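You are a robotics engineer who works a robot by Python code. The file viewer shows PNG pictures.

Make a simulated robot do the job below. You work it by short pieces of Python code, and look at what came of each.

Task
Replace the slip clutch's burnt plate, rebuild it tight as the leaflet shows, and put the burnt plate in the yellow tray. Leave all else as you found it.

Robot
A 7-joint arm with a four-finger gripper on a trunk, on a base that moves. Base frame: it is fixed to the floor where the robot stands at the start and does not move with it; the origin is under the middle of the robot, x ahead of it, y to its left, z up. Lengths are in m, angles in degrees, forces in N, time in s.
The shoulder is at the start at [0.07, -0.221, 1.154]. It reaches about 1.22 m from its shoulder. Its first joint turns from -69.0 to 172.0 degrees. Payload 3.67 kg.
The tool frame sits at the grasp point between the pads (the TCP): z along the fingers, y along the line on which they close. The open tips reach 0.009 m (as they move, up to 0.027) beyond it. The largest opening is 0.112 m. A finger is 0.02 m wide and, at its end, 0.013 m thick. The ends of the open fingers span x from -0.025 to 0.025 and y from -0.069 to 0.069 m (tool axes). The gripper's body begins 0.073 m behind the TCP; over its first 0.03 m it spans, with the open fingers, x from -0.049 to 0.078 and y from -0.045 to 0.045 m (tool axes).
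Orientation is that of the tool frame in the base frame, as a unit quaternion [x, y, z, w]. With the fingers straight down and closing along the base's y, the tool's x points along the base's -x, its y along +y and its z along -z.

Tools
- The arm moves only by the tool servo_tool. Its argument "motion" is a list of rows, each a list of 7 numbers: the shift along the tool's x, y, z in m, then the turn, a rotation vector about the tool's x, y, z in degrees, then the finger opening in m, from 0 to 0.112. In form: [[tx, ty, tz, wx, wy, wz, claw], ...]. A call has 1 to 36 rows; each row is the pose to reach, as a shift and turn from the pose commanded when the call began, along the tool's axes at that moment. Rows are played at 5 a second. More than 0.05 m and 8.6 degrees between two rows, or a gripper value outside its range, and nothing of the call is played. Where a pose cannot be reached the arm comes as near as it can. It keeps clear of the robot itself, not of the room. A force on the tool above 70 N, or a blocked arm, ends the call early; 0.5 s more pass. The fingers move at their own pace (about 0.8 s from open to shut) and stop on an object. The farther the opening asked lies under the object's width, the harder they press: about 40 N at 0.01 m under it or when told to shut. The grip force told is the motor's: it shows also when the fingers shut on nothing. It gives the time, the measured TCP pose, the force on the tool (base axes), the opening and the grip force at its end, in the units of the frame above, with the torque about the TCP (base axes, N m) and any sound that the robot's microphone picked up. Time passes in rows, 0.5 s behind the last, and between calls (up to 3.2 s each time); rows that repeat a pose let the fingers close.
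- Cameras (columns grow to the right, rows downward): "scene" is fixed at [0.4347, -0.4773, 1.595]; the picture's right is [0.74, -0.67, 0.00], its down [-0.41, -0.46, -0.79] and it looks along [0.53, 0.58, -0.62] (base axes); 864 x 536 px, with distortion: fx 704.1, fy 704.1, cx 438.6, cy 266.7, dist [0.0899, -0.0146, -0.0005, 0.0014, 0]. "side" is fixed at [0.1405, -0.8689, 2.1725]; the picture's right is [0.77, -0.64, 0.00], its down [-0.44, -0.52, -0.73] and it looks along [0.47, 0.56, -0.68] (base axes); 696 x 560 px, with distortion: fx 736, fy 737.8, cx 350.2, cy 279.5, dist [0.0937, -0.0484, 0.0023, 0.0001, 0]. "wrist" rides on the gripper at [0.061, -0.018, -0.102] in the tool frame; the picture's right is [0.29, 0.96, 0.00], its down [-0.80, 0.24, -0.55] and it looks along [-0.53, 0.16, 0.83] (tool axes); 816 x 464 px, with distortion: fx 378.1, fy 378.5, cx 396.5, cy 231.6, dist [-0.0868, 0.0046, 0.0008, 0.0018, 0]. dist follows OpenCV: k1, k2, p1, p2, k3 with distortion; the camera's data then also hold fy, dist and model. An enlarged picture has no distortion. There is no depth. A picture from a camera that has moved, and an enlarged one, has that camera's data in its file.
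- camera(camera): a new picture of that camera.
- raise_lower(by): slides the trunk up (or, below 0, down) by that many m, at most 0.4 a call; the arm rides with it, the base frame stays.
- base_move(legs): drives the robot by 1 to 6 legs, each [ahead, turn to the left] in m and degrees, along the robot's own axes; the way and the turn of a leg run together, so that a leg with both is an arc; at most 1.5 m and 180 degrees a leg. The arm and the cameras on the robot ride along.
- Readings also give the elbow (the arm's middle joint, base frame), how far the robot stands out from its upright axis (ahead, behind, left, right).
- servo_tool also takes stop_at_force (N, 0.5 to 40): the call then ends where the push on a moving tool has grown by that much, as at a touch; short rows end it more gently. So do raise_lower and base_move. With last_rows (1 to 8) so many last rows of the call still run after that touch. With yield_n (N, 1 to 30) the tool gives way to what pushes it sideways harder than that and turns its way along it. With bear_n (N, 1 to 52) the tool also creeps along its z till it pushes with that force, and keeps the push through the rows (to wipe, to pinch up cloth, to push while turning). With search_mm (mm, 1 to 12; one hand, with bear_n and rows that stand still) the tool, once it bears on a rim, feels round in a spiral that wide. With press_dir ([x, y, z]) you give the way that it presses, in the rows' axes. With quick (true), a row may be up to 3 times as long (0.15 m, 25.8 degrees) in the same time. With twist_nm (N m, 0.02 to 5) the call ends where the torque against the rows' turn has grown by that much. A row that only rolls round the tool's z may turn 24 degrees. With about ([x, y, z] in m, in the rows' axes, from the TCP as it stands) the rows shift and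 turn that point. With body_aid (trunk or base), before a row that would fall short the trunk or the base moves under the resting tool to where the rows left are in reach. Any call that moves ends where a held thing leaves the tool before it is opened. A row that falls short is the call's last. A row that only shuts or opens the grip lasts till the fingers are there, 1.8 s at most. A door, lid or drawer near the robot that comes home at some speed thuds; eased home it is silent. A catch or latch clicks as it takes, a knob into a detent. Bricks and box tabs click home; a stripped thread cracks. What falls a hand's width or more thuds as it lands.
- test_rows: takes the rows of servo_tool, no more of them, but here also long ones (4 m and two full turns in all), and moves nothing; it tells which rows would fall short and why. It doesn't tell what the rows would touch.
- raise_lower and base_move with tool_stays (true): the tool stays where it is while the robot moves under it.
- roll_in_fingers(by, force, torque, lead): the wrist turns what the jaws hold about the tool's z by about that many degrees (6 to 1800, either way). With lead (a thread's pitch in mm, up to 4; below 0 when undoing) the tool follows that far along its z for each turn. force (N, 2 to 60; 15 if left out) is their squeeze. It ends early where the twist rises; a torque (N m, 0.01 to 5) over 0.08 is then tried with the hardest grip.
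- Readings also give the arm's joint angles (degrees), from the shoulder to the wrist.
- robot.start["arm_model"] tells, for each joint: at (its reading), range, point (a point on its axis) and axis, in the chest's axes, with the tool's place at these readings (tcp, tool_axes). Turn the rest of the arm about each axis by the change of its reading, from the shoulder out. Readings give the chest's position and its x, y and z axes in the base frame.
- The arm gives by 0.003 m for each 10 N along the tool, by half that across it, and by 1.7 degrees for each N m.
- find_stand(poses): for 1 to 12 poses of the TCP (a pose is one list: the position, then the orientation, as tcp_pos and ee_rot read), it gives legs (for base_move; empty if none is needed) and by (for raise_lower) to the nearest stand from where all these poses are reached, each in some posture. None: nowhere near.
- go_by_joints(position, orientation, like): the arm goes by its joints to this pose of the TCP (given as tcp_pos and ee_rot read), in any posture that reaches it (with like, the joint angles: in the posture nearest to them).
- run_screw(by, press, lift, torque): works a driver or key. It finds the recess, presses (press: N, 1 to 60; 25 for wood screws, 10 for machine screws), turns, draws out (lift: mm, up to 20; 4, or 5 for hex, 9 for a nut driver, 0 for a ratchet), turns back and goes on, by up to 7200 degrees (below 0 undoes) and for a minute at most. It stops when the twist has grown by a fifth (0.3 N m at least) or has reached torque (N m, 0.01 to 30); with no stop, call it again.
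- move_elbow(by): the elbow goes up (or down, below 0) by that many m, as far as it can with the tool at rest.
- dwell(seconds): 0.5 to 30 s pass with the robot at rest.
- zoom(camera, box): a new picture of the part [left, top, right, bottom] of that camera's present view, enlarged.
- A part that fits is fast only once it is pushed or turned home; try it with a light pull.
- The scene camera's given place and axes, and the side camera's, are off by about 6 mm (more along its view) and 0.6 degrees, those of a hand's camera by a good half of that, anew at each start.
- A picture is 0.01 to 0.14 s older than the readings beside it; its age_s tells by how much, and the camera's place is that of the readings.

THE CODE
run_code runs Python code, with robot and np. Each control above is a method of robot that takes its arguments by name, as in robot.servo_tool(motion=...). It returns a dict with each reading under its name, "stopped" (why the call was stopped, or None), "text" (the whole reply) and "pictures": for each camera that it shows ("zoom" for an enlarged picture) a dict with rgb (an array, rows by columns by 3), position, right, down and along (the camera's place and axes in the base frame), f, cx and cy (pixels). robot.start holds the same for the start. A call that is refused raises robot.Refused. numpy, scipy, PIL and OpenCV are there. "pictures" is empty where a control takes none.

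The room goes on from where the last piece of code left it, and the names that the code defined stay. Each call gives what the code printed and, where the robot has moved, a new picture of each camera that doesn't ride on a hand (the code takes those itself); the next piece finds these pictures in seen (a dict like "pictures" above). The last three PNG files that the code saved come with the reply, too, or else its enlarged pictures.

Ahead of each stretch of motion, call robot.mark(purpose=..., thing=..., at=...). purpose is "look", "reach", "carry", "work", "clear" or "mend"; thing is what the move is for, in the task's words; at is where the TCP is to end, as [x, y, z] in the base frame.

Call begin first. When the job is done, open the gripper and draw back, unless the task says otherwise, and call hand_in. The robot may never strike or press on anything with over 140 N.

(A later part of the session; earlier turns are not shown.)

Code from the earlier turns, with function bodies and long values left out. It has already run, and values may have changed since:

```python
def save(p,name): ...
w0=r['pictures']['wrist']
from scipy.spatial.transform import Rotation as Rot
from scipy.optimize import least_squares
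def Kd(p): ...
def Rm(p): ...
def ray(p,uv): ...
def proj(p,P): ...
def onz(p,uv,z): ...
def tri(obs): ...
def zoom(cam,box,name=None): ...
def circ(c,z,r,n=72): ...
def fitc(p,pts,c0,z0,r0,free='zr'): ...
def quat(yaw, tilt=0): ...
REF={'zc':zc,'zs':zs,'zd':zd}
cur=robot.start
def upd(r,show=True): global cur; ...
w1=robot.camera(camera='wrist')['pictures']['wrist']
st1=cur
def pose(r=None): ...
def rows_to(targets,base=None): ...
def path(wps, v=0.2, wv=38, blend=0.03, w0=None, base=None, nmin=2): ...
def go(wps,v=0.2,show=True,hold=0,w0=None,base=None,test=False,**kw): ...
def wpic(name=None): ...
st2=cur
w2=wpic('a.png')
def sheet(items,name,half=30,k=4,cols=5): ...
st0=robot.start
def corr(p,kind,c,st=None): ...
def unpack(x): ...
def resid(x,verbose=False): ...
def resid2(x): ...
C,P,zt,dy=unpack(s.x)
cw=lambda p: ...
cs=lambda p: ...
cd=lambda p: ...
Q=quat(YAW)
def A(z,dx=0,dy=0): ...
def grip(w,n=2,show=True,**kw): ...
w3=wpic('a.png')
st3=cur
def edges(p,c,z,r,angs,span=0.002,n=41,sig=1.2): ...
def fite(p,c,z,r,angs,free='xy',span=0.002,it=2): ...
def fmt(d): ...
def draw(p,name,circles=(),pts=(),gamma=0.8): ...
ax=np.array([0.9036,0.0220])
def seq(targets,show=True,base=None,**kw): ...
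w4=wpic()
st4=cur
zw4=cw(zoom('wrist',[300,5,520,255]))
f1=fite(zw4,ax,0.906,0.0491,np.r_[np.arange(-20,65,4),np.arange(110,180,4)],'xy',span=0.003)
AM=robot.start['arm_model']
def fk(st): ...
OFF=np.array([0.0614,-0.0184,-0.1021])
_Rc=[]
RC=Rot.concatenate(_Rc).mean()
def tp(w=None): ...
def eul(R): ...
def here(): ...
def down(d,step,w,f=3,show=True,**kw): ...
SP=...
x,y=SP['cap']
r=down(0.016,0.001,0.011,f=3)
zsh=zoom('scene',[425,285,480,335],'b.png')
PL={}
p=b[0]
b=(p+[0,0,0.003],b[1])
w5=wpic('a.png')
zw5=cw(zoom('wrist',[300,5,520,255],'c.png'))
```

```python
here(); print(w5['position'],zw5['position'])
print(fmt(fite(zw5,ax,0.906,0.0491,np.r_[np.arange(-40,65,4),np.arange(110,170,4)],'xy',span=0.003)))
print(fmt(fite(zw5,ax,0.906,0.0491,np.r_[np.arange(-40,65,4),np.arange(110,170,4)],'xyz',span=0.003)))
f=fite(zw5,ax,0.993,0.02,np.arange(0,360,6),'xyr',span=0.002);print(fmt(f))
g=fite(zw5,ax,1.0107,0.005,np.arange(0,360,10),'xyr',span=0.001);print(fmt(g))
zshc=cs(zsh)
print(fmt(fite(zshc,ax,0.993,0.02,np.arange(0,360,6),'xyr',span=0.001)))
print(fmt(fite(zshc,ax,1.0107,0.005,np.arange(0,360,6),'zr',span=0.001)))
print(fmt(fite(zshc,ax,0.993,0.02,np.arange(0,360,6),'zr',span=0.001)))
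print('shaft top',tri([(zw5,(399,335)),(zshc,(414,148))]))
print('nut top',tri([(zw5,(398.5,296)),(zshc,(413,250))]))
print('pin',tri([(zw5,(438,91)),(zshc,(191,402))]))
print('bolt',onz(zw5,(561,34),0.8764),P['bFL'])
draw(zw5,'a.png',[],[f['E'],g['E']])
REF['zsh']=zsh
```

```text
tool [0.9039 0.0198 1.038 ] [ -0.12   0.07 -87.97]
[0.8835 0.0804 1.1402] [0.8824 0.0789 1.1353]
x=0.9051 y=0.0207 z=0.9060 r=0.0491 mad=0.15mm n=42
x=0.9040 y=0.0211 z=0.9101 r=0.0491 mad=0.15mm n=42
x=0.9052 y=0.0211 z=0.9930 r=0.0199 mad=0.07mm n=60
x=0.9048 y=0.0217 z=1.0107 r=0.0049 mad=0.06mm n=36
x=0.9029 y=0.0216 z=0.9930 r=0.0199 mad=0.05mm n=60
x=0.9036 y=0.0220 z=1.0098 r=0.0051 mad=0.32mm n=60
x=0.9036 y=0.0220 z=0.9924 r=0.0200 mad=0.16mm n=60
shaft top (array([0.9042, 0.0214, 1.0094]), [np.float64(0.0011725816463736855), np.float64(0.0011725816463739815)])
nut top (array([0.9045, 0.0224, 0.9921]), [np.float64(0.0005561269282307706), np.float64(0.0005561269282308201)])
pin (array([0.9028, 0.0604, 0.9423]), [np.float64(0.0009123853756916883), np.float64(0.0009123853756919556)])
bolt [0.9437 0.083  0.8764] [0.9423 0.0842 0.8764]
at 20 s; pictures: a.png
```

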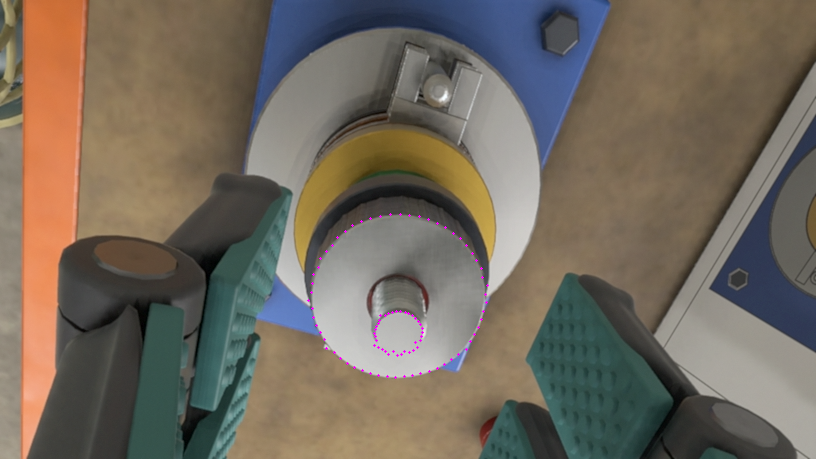

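```python
b=(np.array([0.9024,0.0207,1.0365]),Q)
go([(A(1.0065),Q,0.050)],v=0.06,base=b,w0=0.054)
here(); zoom('scene',[405,270,505,370],'a.png')
robot.mark(purpose='work',thing='knurled nut',at=A(1.04))
r=upd(robot.roll_in_fingers(by=-720,force=30,torque=1.5,lead=-2)); print(r['text'])
here(); zn1=zoom('scene',[405,270,505,370],'b.png'); wpic('c.png');
```

```text
t 21.4 p [0.904, 0.0226, 1.0054] eul [ -0.08   0.24 -87.89] F [-0.4, 1.2, -0.4] T [0.01, 0.02, 0.01] w 0.0499 ff 0.1 stop None
  tool [0.9039 0.0217 1.0058] [ -0.28   0.06 -88.09]
t 75.4 p [0.9051, 0.0226, 1.0093] eul [ 0.07 -0.57 91.3 ] F [0.9, -0.2, -0.1] T [0.01, 0.04, 0.0] w 0.0555 ff 0.1 stop None
t: 75.4
tcp_pos: [0.9051, 0.0226, 1.0093]
ee_rot: [0.715, -0.699, -0.004, -0.003]
contact_force: [0.9, -0.2, -0.1]
mean force: [-0.14, 0.17, 0.24]
wrist_torque: [0.01, 0.04, 0.0]
grip_width: 0.0555
finger_force: 0.1
joint angles: [145.2, 6.2, 35.5, 116.7, -36.1, -42.2, -35.1]
elbow: [0.6929, -0.2562, 1.5647]
trunk travel left (down, up): [-0.602, 0.238]
robot x, y, heading: [0.304, -0.0021, 0.1]
stands out: [0.668, 0.28, 0.3, 0.344]
chest position: [0.3032, 0.0005, 1.1538]
chest axes: [[1.0, 0.0, -0.0002], [0.0, 1.0, 0.0002], [0.0002, -0.0002, 1.0]]
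fingers rolled: -720.0
strokes: 5
  tool [0.905  0.0224 1.0086] [-0.14 -0.57 91.18]
at 75 s; pictures: scene, side, a.png, b.png, c.png
```

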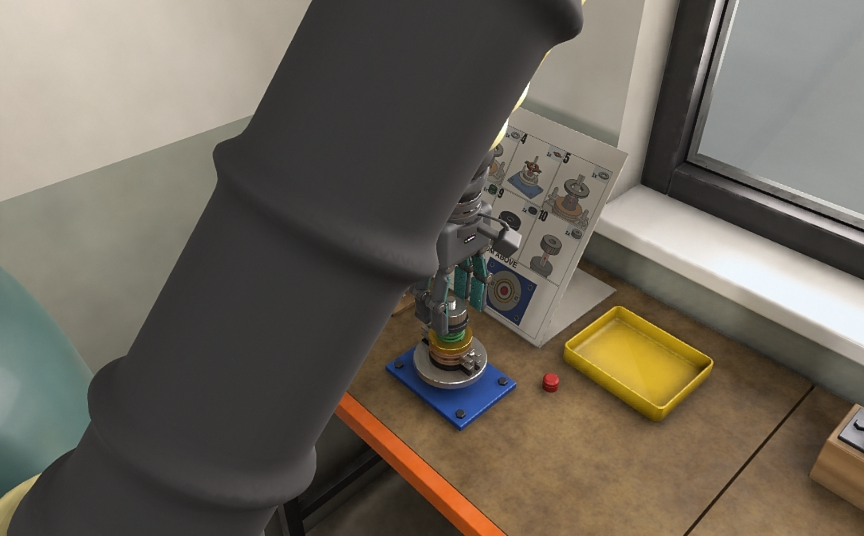

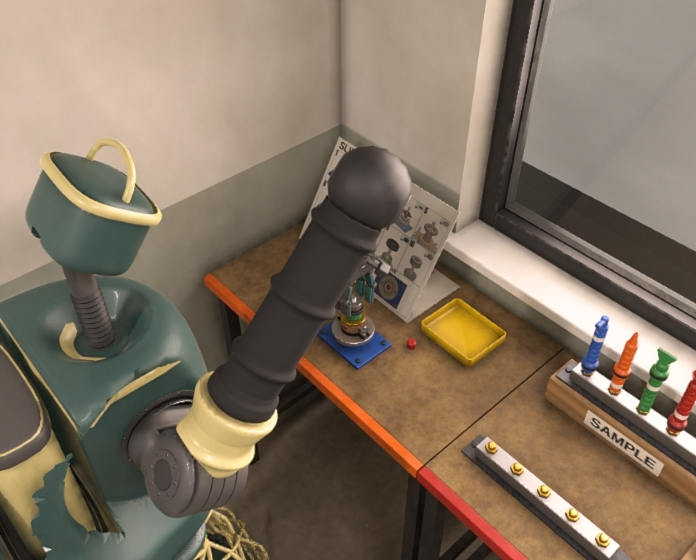

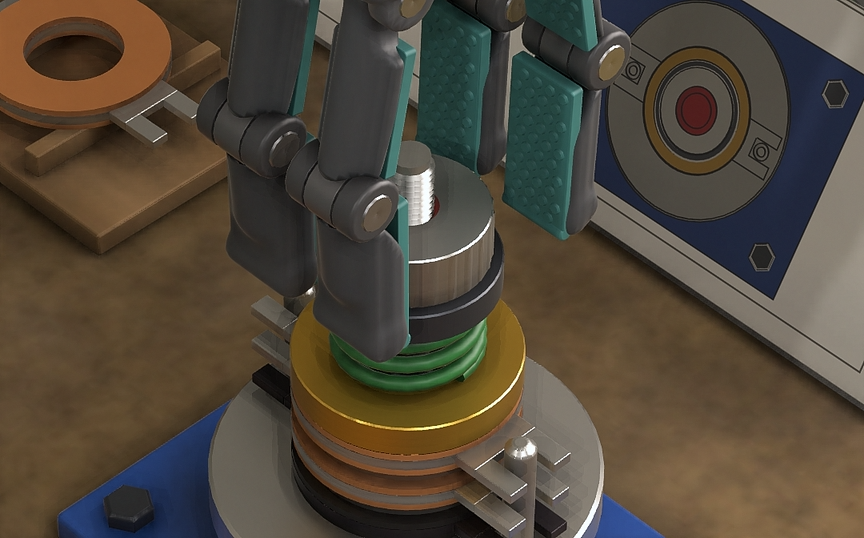

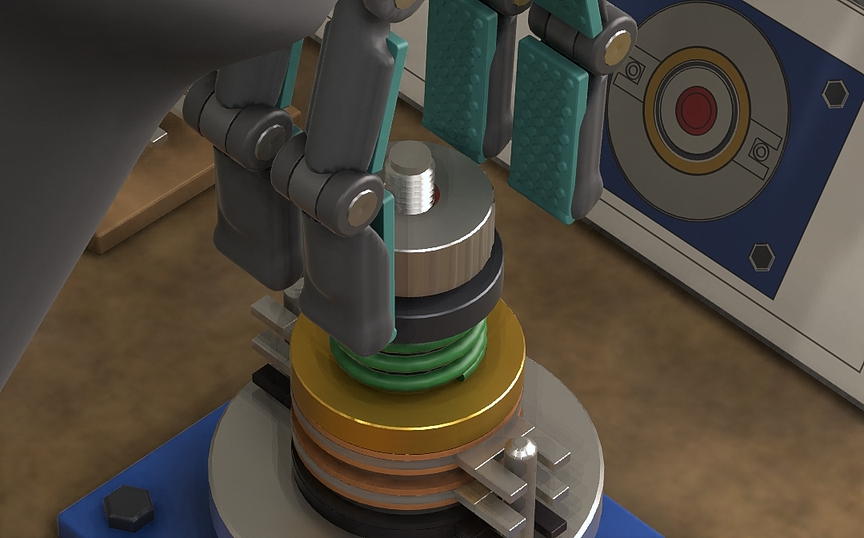

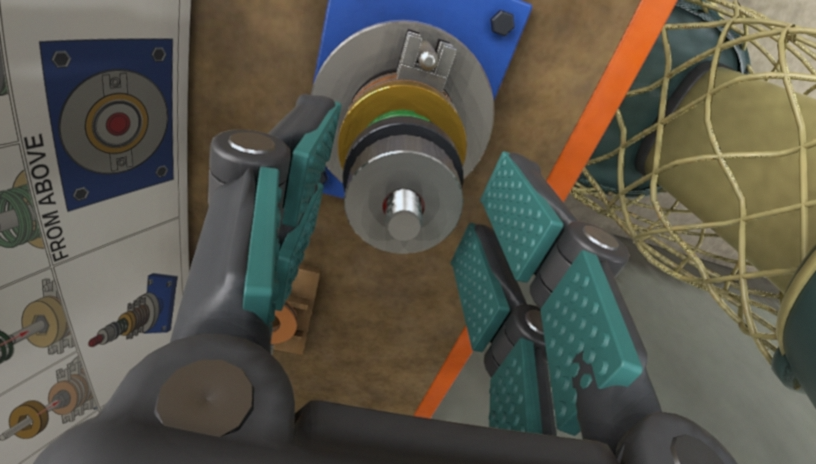

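```python
w6=wpic(); p6,R6=tp(w6); zw6=cw(zoom('wrist',[300,5,520,265]))
print(p6)
print(fmt(fite(cs(zn1),ax,0.9965,0.02,np.arange(-110,20,4),'zr',span=0.0015)))
print(fmt(fite(cs(zn1),[0.9029,0.0216],0.9965,0.0199,np.arange(-110,20,4),'z',span=0.0015)))
print(fmt(fite(zw6,ax,0.906,0.0491,np.r_[np.arange(-170,-110,4),np.arange(-70,-10,4)],'xy',span=0.003)))
f=fite(zw6,ax,0.9968,0.02,np.arange(0,360,6),'xyr',span=0.002);print(fmt(f))
g=fite(zw6,ax,1.0102,0.005,np.arange(0,360,10),'xyr',span=0.0015);print(fmt(g))
draw(zw6,'a.png',[],[f['E'],g['E']])
```

```text
[0.905  0.0224 1.0086]
x=0.9036 y=0.0220 z=0.9965 r=0.0194 mad=0.11mm n=33
x=0.9029 y=0.0216 z=0.9967 r=0.0199 mad=0.19mm n=33
x=0.9047 y=0.0218 z=0.9060 r=0.0491 mad=0.14mm n=30
x=0.9047 y=0.0214 z=0.9968 r=0.0195 mad=0.11mm n=60
x=0.9047 y=0.0209 z=1.0102 r=0.0048 mad=0.05mm n=36
at 75 s; pictures: a.png
```

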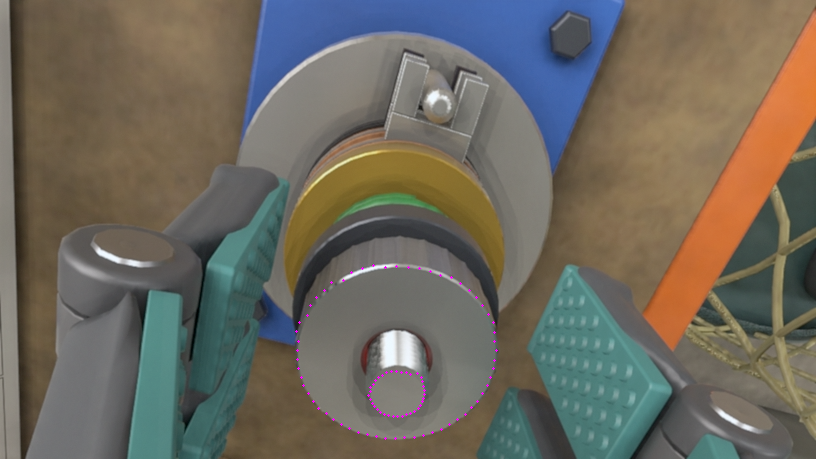

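```python
r=upd(robot.roll_in_fingers(by=-1800,force=20,lead=-2)); print(r['text'])
here(); zn2=zoom('scene',[405,270,505,370],'b.png'); wpic('c.png');
```

```text
t 147.1 p [0.9057, 0.0223, 1.0176] eul [  -0.52    0.51 -128.05] F [-0.2, 0.6, -1.2] T [-0.01, -0.01, -0.03] w 0.0375 ff 40.1 stop it has come off its thread and is still held
t: 147.1
tcp_pos: [0.9057, 0.0223, 1.0176]
ee_rot: [0.899, 0.438, 0.002, -0.006]
contact_force: [-0.2, 0.6, -1.2]
wrist_torque: [-0.01, -0.01, -0.03]
grip_width: 0.0375
finger_force: 40.1
joint angles: [132.0, 20.5, 52.8, 116.4, -58.5, -58.4, -158.2]
elbow: [0.7573, -0.3751, 1.471]
trunk travel left (down, up): [-0.602, 0.238]
robot x, y, heading: [0.304, -0.0021, 0.1]
stands out: [0.658, 0.28, 0.3, 0.466]
chest position: [0.3032, 0.0004, 1.1538]
chest axes: [[1.0, 0.0, -0.0002], [0.0, 1.0, 0.0002], [0.0002, -0.0002, 1.0]]
fingers rolled: -1040.0
strokes: 7
stopped: it has come off its thread and is still held
  tool [0.9044 0.0233 1.0183] [  -0.53    0.51 -128.05]
at 147 s; pictures: scene, side, b.png, c.png
```

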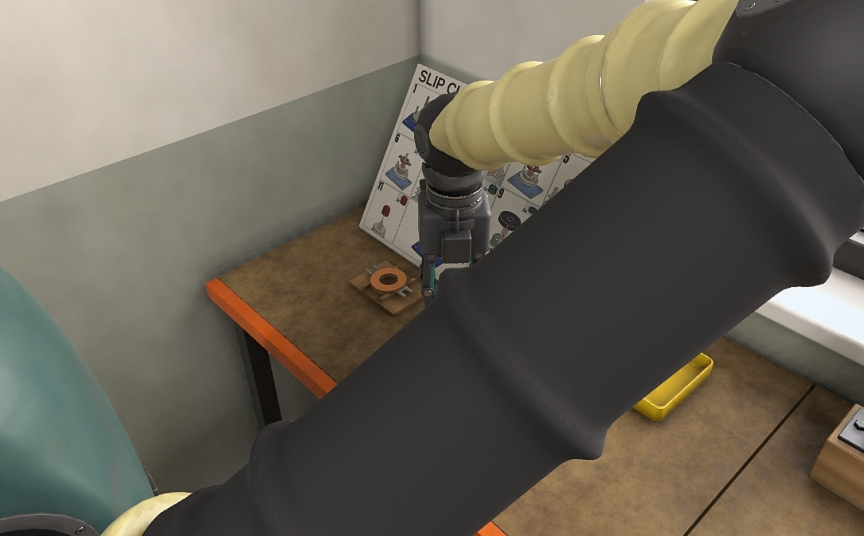

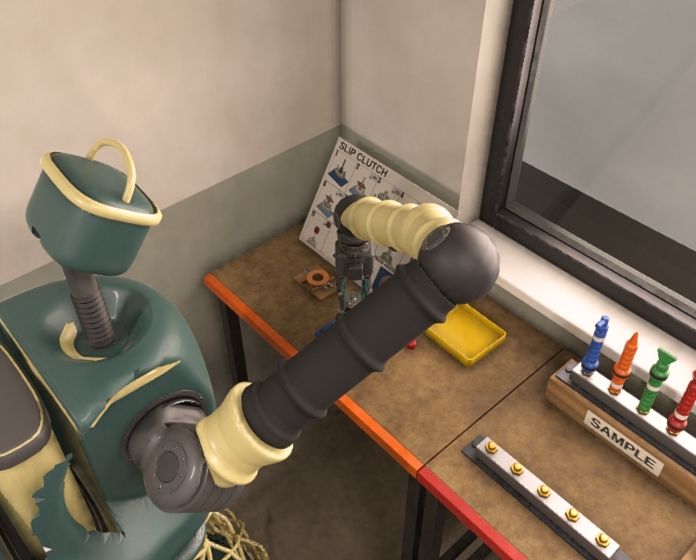

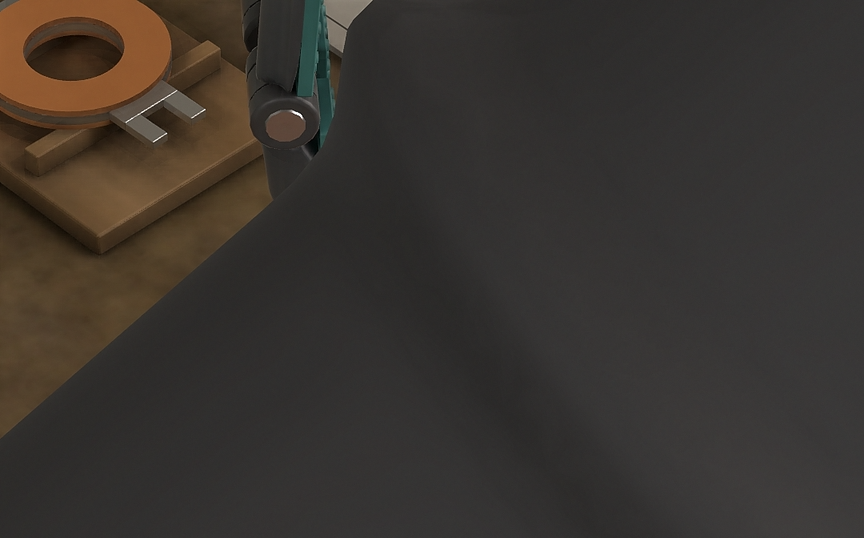

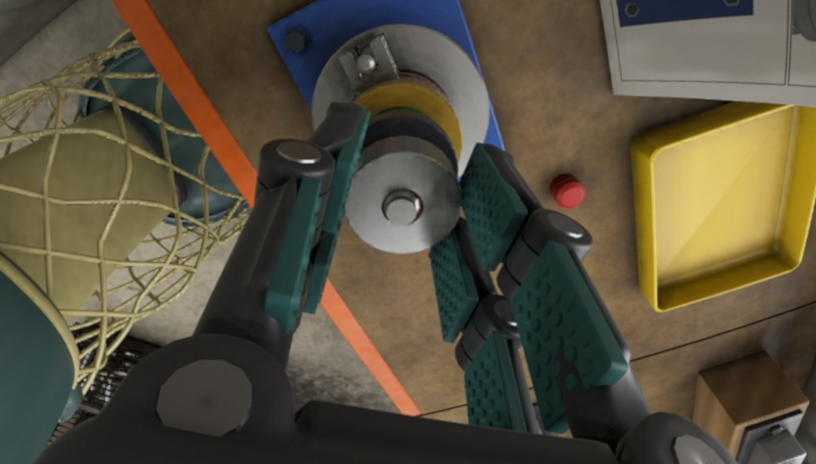

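```python
zw7=cw(zoom('wrist',[300,5,520,265],'a.png')); p7,R7=tp()
f=fite(zw7,ax,1.0055,0.0198,np.arange(0,360,6),'xyz',span=0.002);print(fmt(f))
g=fite(zw7,ax,1.0102,0.0049,np.arange(0,360,10),'xy',span=0.0015);print(fmt(g))
print(p7)
b=((p7+np.array(cur['tcp_pos']))/2,R7)
robot.mark(purpose='carry',thing='knurled nut',at=[*SP['nut'],0.891])
r=seq([(b[0]+[0,0,dz],R7,0.026) for dz in (0.002,0.005,0.009,0.014,0.019,0.024,0.029,0.034)],base=b,stop_at_force=10)
here(); wpic('b.png');
```

```text
x=0.9044 y=0.0222 z=1.0028 r=0.0198 mad=0.11mm n=60
x=0.9046 y=0.0241 z=1.0102 r=0.0049 mad=0.05mm n=36
[0.9044 0.0233 1.0183]
t 149.2 p [0.9051, 0.0221, 1.0524] eul [  -0.57    0.4  -128.15] F [-0.1, -0.6, -2.0] T [0.0, 0.0, 0.02] w 0.0375 ff 39.8 stop None
  tool [0.9042 0.0218 1.0549] [  -0.54    0.41 -128.12]
at 149 s; pictures: scene, side, a.png, b.png
```

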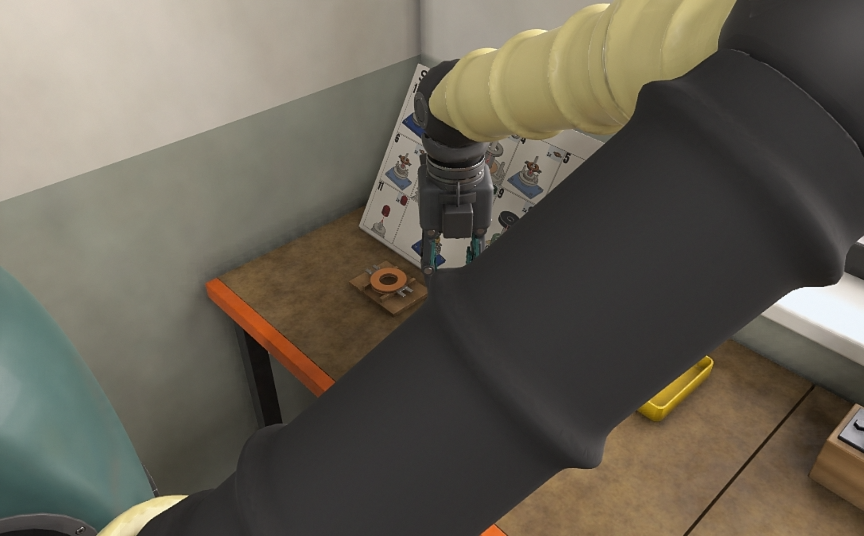

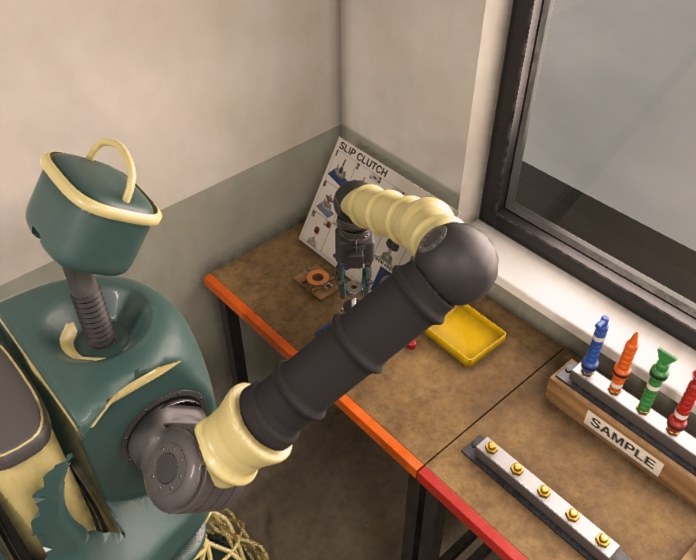

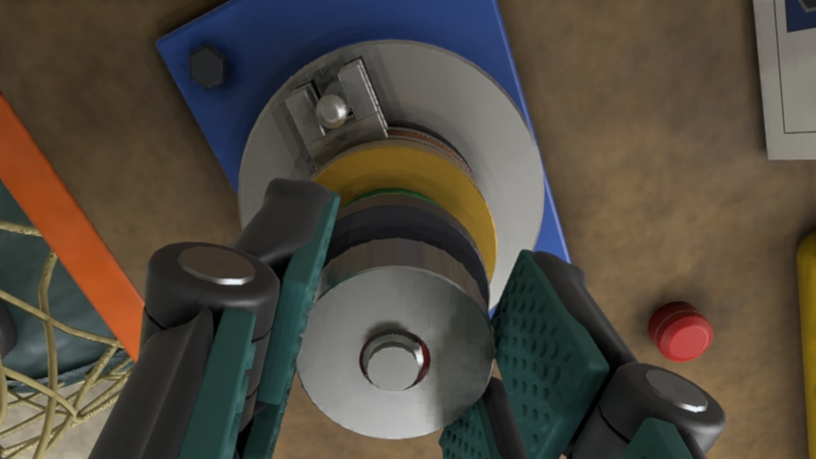

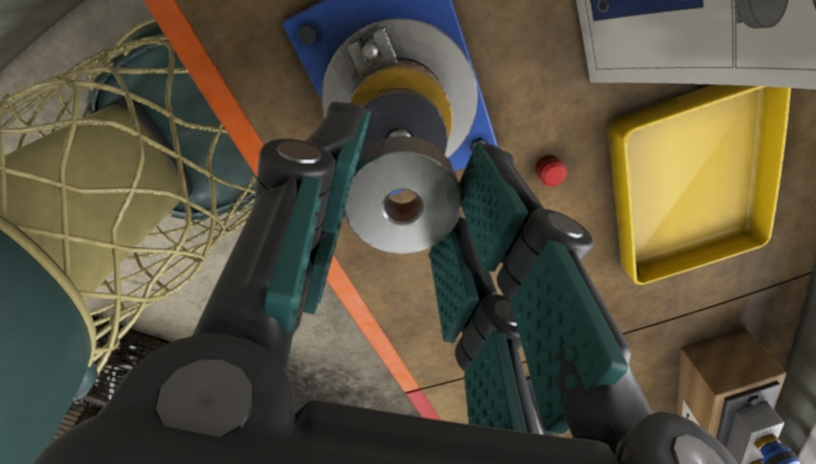

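```python
YAW=91.9; Q=quat(YAW)
def est():
    p,R=tp(); return (p+np.array(cur['tcp_pos']))/2,R
x,y=SP['nut']=(0.992,-0.14)
b=est()
wps=[([0.93,-0.02,1.055],quat(195),0.026),([x,y,1.0],quat(130),0.026),([x,y,0.93],Q,0.026),([x,y,0.896],Q,0.026)]
print(go(wps,v=[0.12,0.18,0.16,0.1],w0=0.026,base=b,test=True)['text'])
r=go(wps,v=[0.12,0.18,0.16,0.1],w0=0.026,base=b); print(r['joint angles'],r['elbow'])
here()
r=down(0.012,0.001,0.026,f=3)
here(); wpic('a.png');
```

```text
every row is in reach
t 154.1 p [0.9915, -0.14, 0.8962] eul [ 0.    0.   92.27] F [-0.3, 0.8, -1.2] T [-0.03, 0.0, 0.0] w 0.0375 ff 39.9 stop None
[136.8, 9.0, 16.7, 111.3, -34.9, -32.7, -55.4] [0.7532, -0.2897, 1.5072]
  tool [ 0.9934 -0.1408  0.8973] [-0.11  0.13 92.16]
t 156.2 p [0.9929, -0.1409, 0.8905] eul [ 0.    0.16 91.78] F [-0.1, -0.2, -1.3] T [0.0, 0.03, 0.03] w 0.0375 ff 40.3 stop stopped in row 8: the force on the tool changed by as much as was asked; the commanded pose now lies on the row's line, as far along as the tool got
  tool [ 0.9925 -0.1398  0.8898] [-0.06  0.14 91.76]
at 156 s; pictures: scene, side, a.png
```

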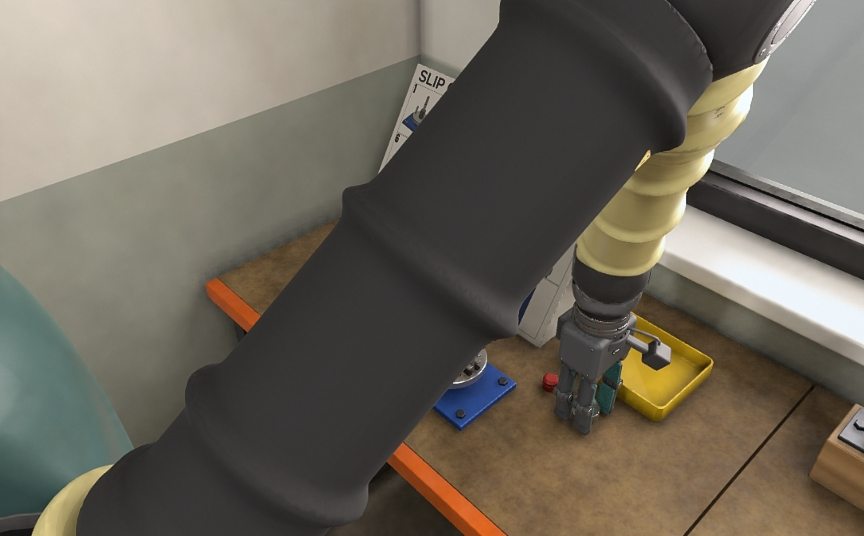

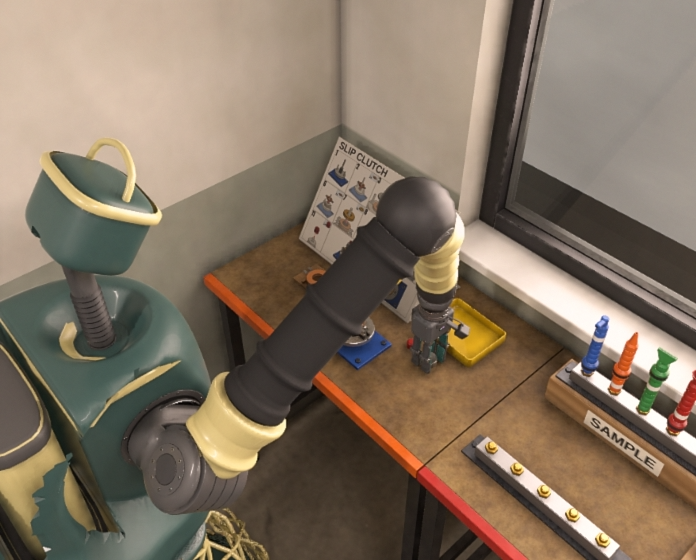

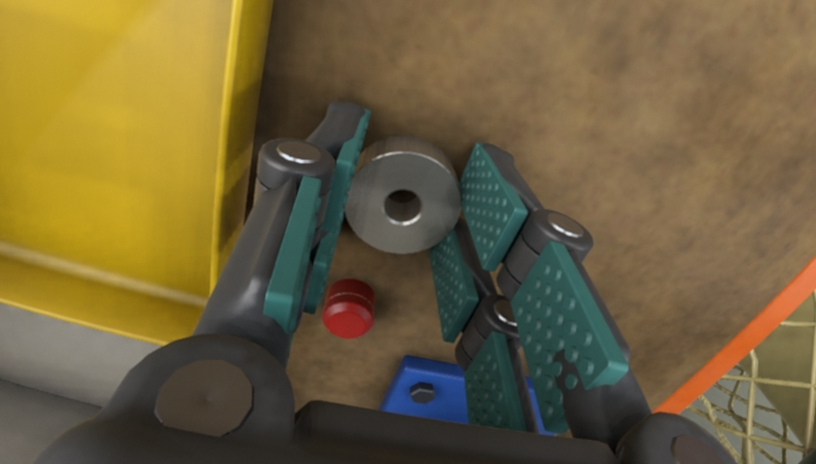

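```python
def release(name,wopen,thing):
    b=est(); PL[name]=b; p=b[0]
    robot.mark(purpose='clear',thing=thing,at=list(p+[0,0,0.05]))
    seq([(p,b[1],wopen),(p,b[1],wopen),(p+[0,0,0.002],b[1],wopen)],base=b,show=False)
    return (p+[0,0,0.002],b[1])
def to_clutch(b,w0,w,zend,zover=1.052):
    p=b[0]; d=np.array(A(0))[:2]-p[:2]; u=d/np.linalg.norm(d)
    mid=np.r_[ax-u*0.065,zover-0.004]
    return go([(p+[0,0,0.06],Q,w0),(mid,Q,w),(A(zover),Q,w),(A(zend),Q,w)],v=[0.13,0.2,0.16,0.09],base=b,w0=w0)
b=release('nut',0.051,'knurled nut')
robot.mark(purpose='reach',thing='black spring seat',at=A(0.9975))
r=to_clutch(b,0.051,0.06,1.02); print(r['joint angles'],r['elbow'])
p8,R8=here(); zw8=cw(zoom('wrist',[300,5,520,265],'a.png'))
zoom('scene',[405,270,505,370],'b.png');
```

```text
t 160.2 p [0.9005, 0.0207, 1.0202] eul [ 0.08 -0.08 92.43] F [0.2, 0.5, 0.2] T [-0.02, -0.01, 0.01] w 0.0596 ff 0.1 stop None
[150.0, 0.8, 30.9, 116.9, -24.4, -39.8, -46.1] [0.66, -0.2112, 1.5895]
  tool [0.9004 0.0212 1.0213] [ 0.14 -0.06 92.3 ]
at 160 s; pictures: scene, side, a.png, b.png
```

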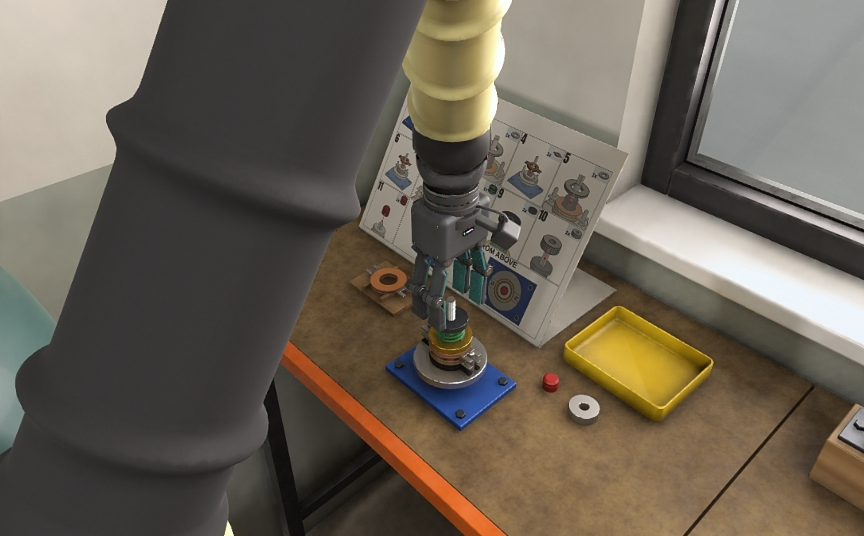

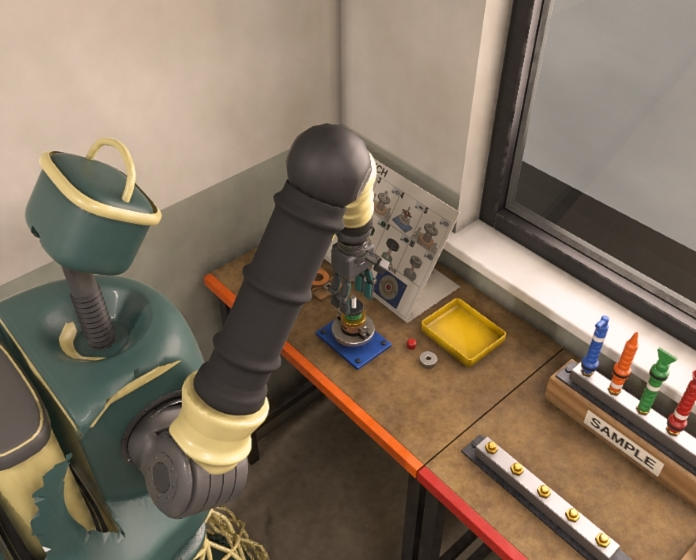

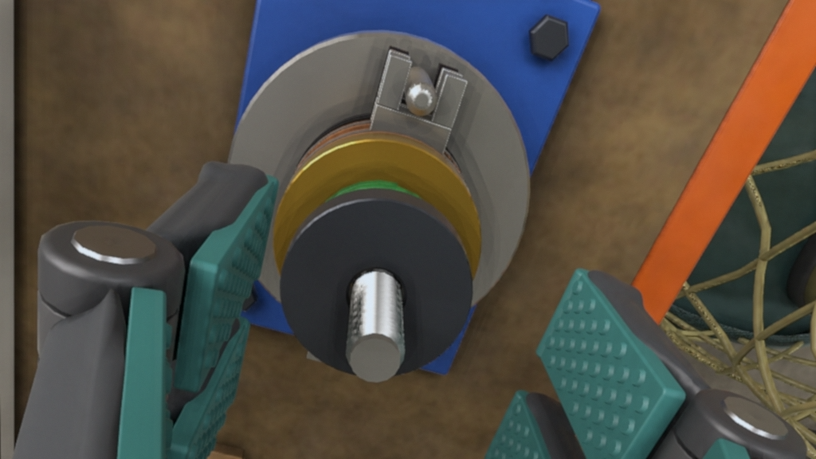

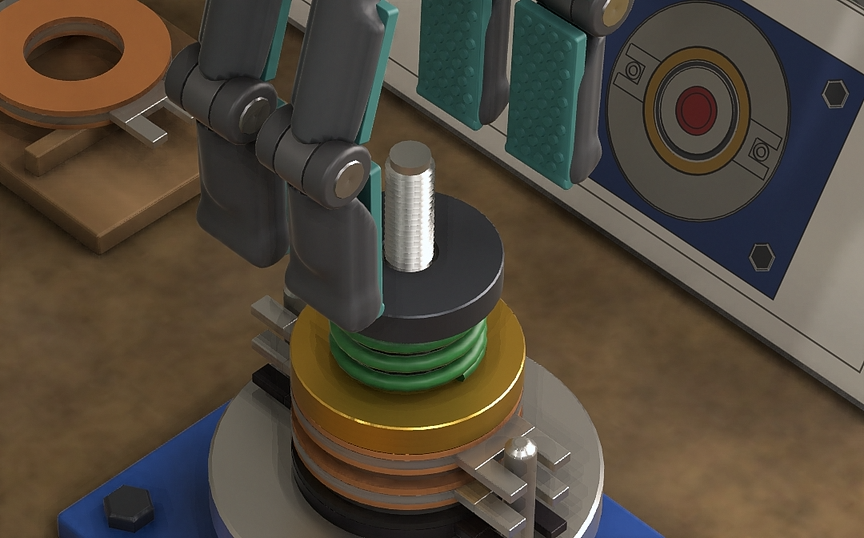

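```python
ZT,RT=1.0102,0.00485; ZF,RF=0.906,0.0491
def wz(box=[300,5,520,265],name=None):
    z=robot.zoom(camera='wrist',box=box)['pictures']['zoom']
    if name: save(z,name)
    return z
def ring_res(p,E,c,z,r,dp):
    K,d=Kd(p); V=np.c_[(E[:,0]-K[0,2])/K[0,0],(E[:,1]-K[1,2])/K[1,1],np.ones(len(E))]@Rm(p); O=np.array(p['position'])+dp
    X=O+V*((z-O[2])/V[:,2])[:,None]; return np.hypot(X[:,0]-c[0],X[:,1]-c[1])-r
def loc(zc_,p_est,pz=None,shaft=True,name=None,fl=None,sz=0.0007):
    # zc_: corrected zoom picture; p_est: tool position that goes with the picture's place
    yaw=np.degrees(np.arctan2(*(np.array(zc_['position'])-p_est)[[1,0]]))+16.7  # direction of tool +x
    fl=np.r_[np.arange(-85,-22,3),np.arange(22,60,3)] if fl is None else fl
    f=fite(zc_,ax,ZF,RF,yaw+fl,'xy',span=0.003,it=3)
    Es=[(f['E'],ZF,RF,0.0012)]
    msg='flange %+.1f %+.1f mad %.2f'%((f['x']-ax[0])*1e3,(f['y']-ax[1])*1e3,f['mad']*1e3)
    if shaft:
        g=fite(zc_,[f['x'],f['y']],ZT,RT,np.arange(0,360,10),'xy',span=0.0013,it=3); Es.append((g['E'],ZT,RT,0.0005))
        msg+=' | shaft %+.1f %+.1f mad %.2f'%((g['x']-ax[0])*1e3,(g['y']-ax[1])*1e3,g['mad']*1e3)
    dz0=0 if pz is None else pz-p_est[2]
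    def res(dp): return np.r_[np.concatenate([np.clip(ring_res(zc_,E,ax,z,r,dp),-.0006,.0006)/s for E,z,r,s in Es]),(dp[2]-dz0)/sz]
    s=least_squares(res,[ax[0]-f['x'],ax[1]-f['y'],dz0],x_scale=0.001)
    if name: draw(zc_,name,[],[e[0] for e in Es])
    print('  ',msg,'-> tool',p_est+s.x,'dp',np.round(s.x*1e3,1))
    return p_est+s.x
p5=tp(w5)[0]
loc(zw5,p5,1.0371); loc(zw6,p6,1.009); loc(zw7,p7,1.018); pp=loc(zw8,p8,1.0207,name='a.png')
print(fmt(fite(zw8,ax,0.9775,0.0228,np.arange(0,360,6),'xyr',span=0.002)))
```

```text
flange +0.7 -0.7 mad 0.41 | shaft +1.3 -0.5 mad 0.10 -> tool [0.9027 0.02   1.0372] dp [-1.2  0.2 -0.8]
   flange +1.3 -0.3 mad 0.12 | shaft +1.1 -1.2 mad 0.06 -> tool [0.904  0.0229 1.0095] dp [-1.   0.5  0.9]
   flange -0.0 +1.9 mad 0.12 | shaft +1.0 +2.2 mad 0.07 -> tool [0.9033 0.021  1.0181] dp [-1.  -2.3 -0.2]
   flange +0.6 -0.6 mad 0.10 | shaft +0.4 -0.6 mad 0.08 -> tool [0.8999 0.022  1.0209] dp [-0.5  0.8 -0.4]
x=0.9036 y=0.0225 z=0.9775 r=0.0226 mad=0.14mm n=60
at 160 s; pictures: a.png
```

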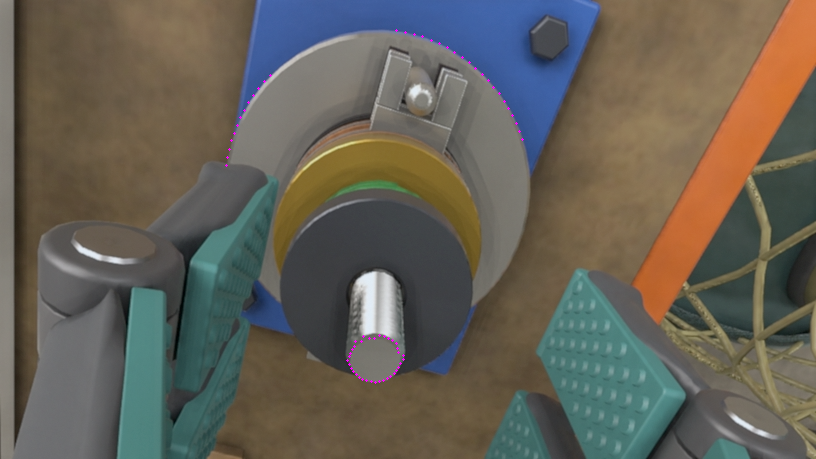

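```python
ax=np.array([0.9041,0.0220])
CMD=[pp+[0.0005,0,0],quat(92.3),0.06]
def run(tg,show=True,**kw):
    r=upd(robot.servo_tool(motion=rows_to(tg,(CMD[0],CMD[1])),**kw),show)
    if r['stopped'] is None and not any(k in kw for k in ('bear_n','yield_n')):
        CMD[0],CMD[1]=np.array(tg[-1][0],float),tg[-1][1]
    else:
        CMD[0]=est()[0]
    CMD[2]=tg[-1][2]
    for l in r['text'].split('\n'):
        if l.startswith('heard') or l.startswith('mean force'): print('  ',l)
    return r
def mv(wps,v=0.2,pre=(),post=(),**kw):
    b=(np.array(pre[-1][0]),pre[-1][1]) if pre else (CMD[0],CMD[1]); w0=pre[-1][2] if pre else CMD[2]
    return run(list(pre)+path(wps,v,w0=w0,base=b)+list(post),**kw)
def close(w,n=3):
    return run([(CMD[0],CMD[1],w)]*n)
def vline(dz,step,w=None):
    w=CMD[2] if w is None else w; n=int(np.ceil(abs(dz)/step-1e-9))
    return [(CMD[0]+[0,0,np.sign(dz)*min(abs(dz),step*(i+1))],CMD[1],w) for i in range(n)]
def fix(name=None,shaft=True,apply=True,box=[300,5,520,265],fl=None):
    z=wz(box); p,R=tp(z); zc_=cw(z); pz=(p[2]+cur['tcp_pos'][2]+CMD[0][2])/3
    q=loc(zc_,p,pz,shaft,name,fl); print('   cmd',CMD[0],'eul',eul(R))
    zc_['position']=np.array(zc_['position'])+(q-p); zc_['tool']=(q,R)
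    if apply: CMD[0]=q.copy()
    return zc_
def sz(name,box=[405,270,505,385]): return cs(zoom('scene',box,name))
GR={}
mv([(A(1.010),Q,0.058),(A(0.9975),Q,0.056)],v=[0.05,0.05])
close(0.037)
GR['seat']=fix('a.png'); sz('b.png');
```

```text
t 161.4 p [0.9071, 0.0209, 0.9989] eul [ 0.07 -0.41 91.94] F [0.0, -0.3, 0.0] T [-0.02, 0.03, 0.02] w 0.0559 ff 0.0 stop None
t 162.3 p [0.9055, 0.0211, 0.9998] eul [ 0.32 -0.17 91.62] F [-3.4, 1.1, 0.7] T [-0.01, 0.07, 0.0] w 0.044 ff 24.4 stop None
   mean force: [-2.79, 0.28, 0.28]
   flange -0.3 +0.4 mad 0.15 | shaft -0.6 +0.2 mad 0.04 -> tool [0.9052 0.0214 0.9987] dp [ 0.6 -0.3  0.2]
   cmd [0.9041 0.022  0.9975] eul [ 0.29 -0.24 91.49]
at 162 s; pictures: scene, side, a.png, b.png
```

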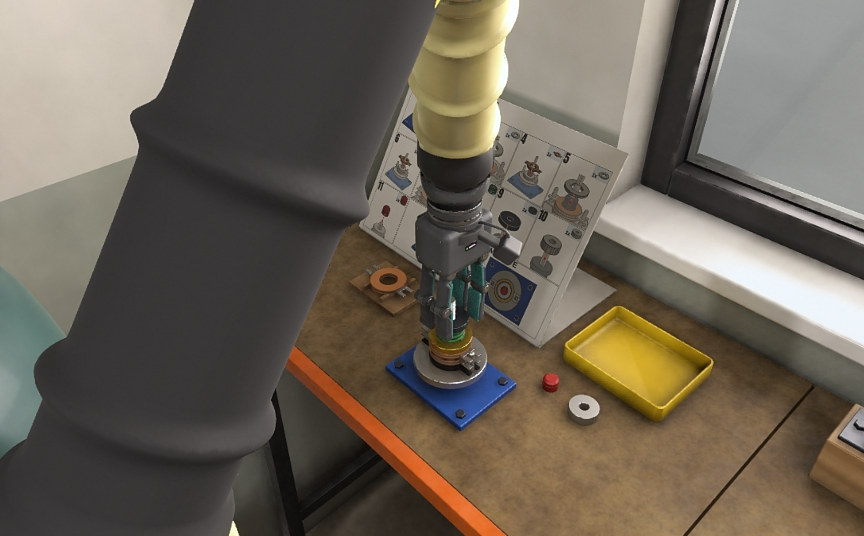

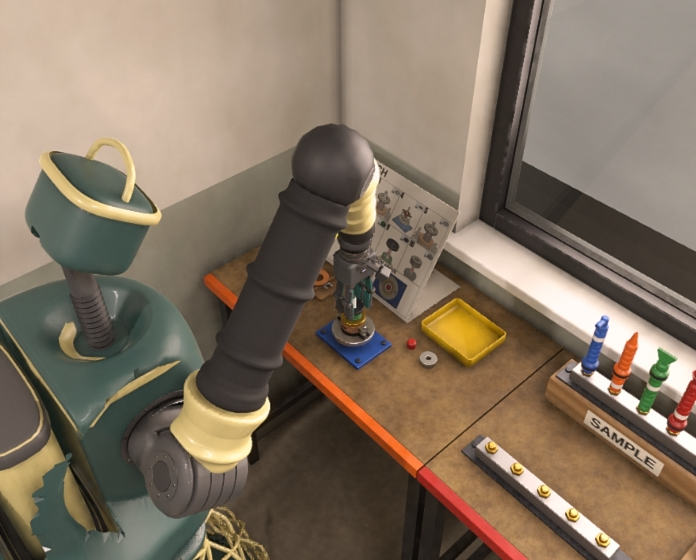

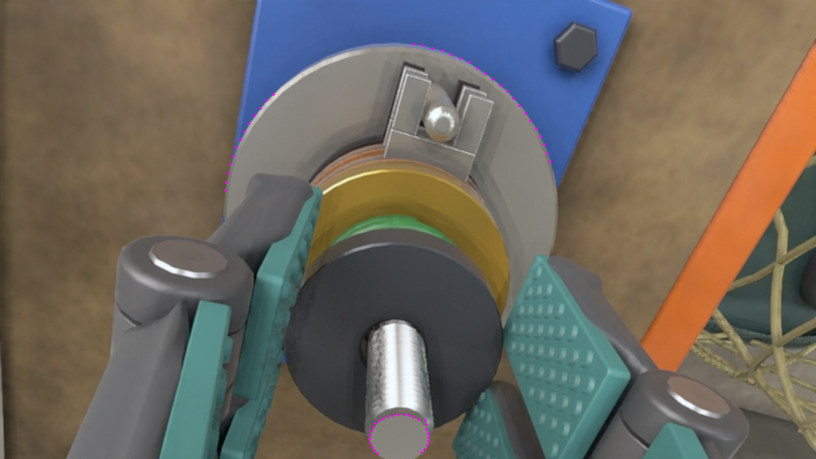

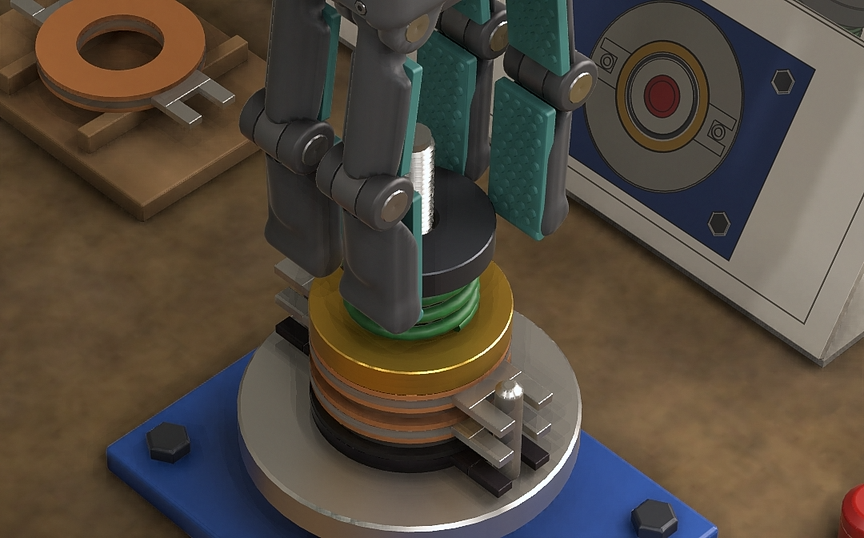

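```python
def lift(zend,f=12,step=0.005,xy=None):
    xy=ax if xy is None else xy
    z0=CMD[0][2]; zs_=[z0+0.002]+list(np.arange(z0+0.005,zend,step))+[zend]
    return run([([xy[0],xy[1],z],CMD[1],CMD[2]) for z in zs_],stop_at_force=f)
def to_spot(name,ztouch,over=0.005):
    x,y=SP[name]; p=CMD[0]; d=np.array([x,y])-p[:2]; u=d/np.linalg.norm(d); w=CMD[2]
    r=mv([(p+np.r_[u*0.02,0.006],Q,w),(p+np.r_[u*0.075,0.0],Q,w),([x,y,ztouch+0.05],Q,w),([x,y,ztouch+over],Q,w)],v=[0.1,0.18,0.2,0.1])
    if r['stopped']: return r
    r=run(vline(-over-0.006,0.001),stop_at_force=3); here(); return r
SP['seat']=(0.985,-0.21)
robot.mark(purpose='carry',thing='black spring seat',at=[*SP['seat'],0.890])
r=lift(1.046)
assert r['stopped'] is None and r['grip_width']>0.042
r=to_spot('seat',0.890); wpic('a.png');
```

```text
t 165.2 p [0.9045, 0.0233, 1.0424] eul [ 0.08 -0.24 91.46] F [0.1, 0.7, -0.9] T [0.02, -0.01, 0.02] w 0.0437 ff 23.4 stop None
t 167.9 p [0.9865, -0.208, 0.8924] eul [-0.16 -0.16 91.62] F [-0.1, -0.1, -1.0] T [-0.01, -0.03, 0.01] w 0.0437 ff 22.9 stop None
t 169.4 p [0.9866, -0.2091, 0.8914] eul [-0.08 -0.08 91.62] F [-0.8, 0.1, -0.9] T [0.0, 0.04, -0.04] w 0.0437 ff 23.1 stop stopped in row 5: the force on the tool changed by as much as was asked; the commanded pose now lies on the row's line, as far along as the tool got
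  tool [ 0.9863 -0.2099  0.8914] [-0.12 -0.15 91.63]
at 169 s; pictures: scene, side, a.png
```

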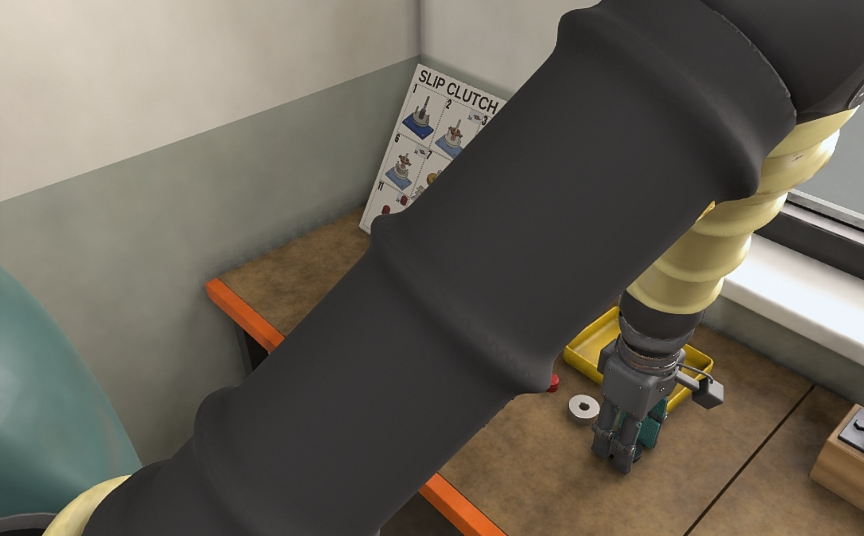

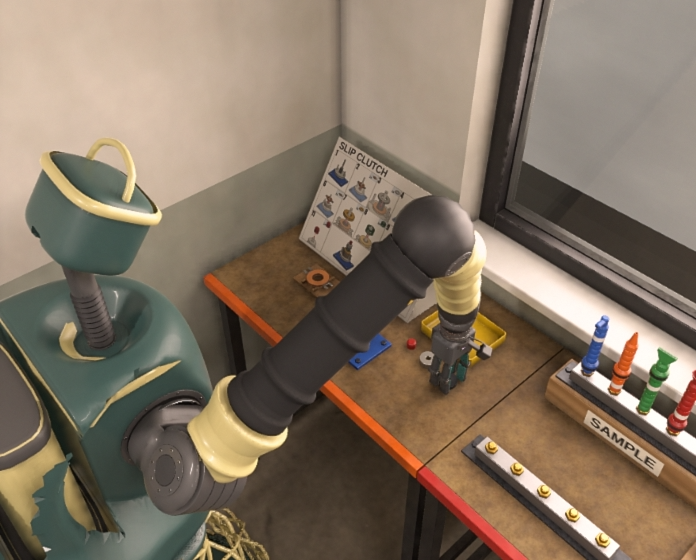

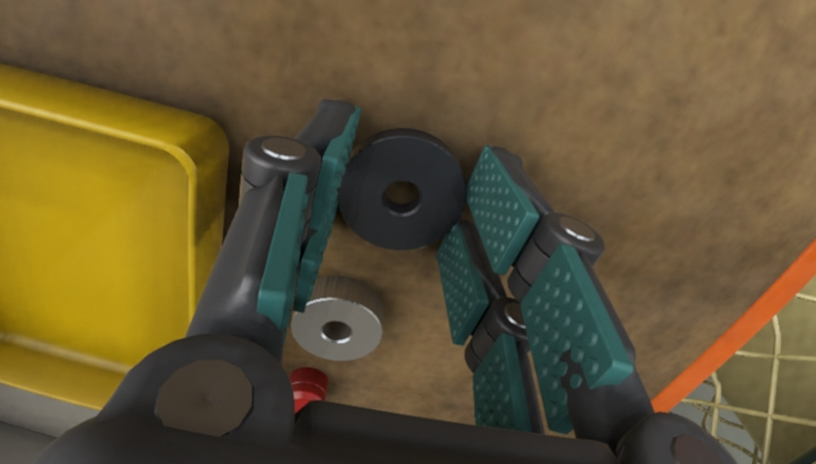

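```python
def let_go(name,wopen,thing):
    PL[name]=est(); p=CMD[0].copy()
    robot.mark(purpose='clear',thing=thing,at=list(p+[0,0,0.05]))
    run([(p,CMD[1],wopen),(p,CMD[1],wopen),(p+[0,0,0.002],CMD[1],wopen)],show=False)
def to_clutch(w,zend,zover=1.052):
    p=CMD[0]; d=ax-p[:2]; u=d/np.linalg.norm(d); mid=np.r_[ax-u*0.065,zover-0.004]
    return mv([(p+[0,0,0.06],Q,CMD[2]),(mid,Q,w),(A(zover),Q,w),(A(zend),Q,w)],v=[0.13,0.2,0.15,0.08])
CMD[1]=quat(91.8)
let_go('seat',0.056,'black spring seat')
robot.mark(purpose='reach',thing='green spring',at=A(0.977))
r=to_clutch(0.054,0.995); print(r['joint angles'],r['elbow'])
z9=fix('a.png',apply=False); sz('b.png');
```

```text
t 174.0 p [0.902, 0.0201, 0.9944] eul [ 0.16 -0.33 91.94] F [0.6, 0.3, 0.3] T [-0.02, -0.04, -0.01] w 0.054 ff 0.2 stop None
[148.1, -0.7, 29.6, 116.9, -24.3, -36.9, -46.0] [0.6769, -0.2001, 1.5798]
   flange -0.2 -1.0 mad 0.14 | shaft -0.6 -1.2 mad 0.04 -> tool [0.9035 0.0224 0.9957] dp [ 0.6  1.2 -0. ]
   cmd [0.9041 0.022  0.995 ] eul [ 0.05 -0.26 91.81]
at 174 s; pictures: scene, side, a.png, b.png
```

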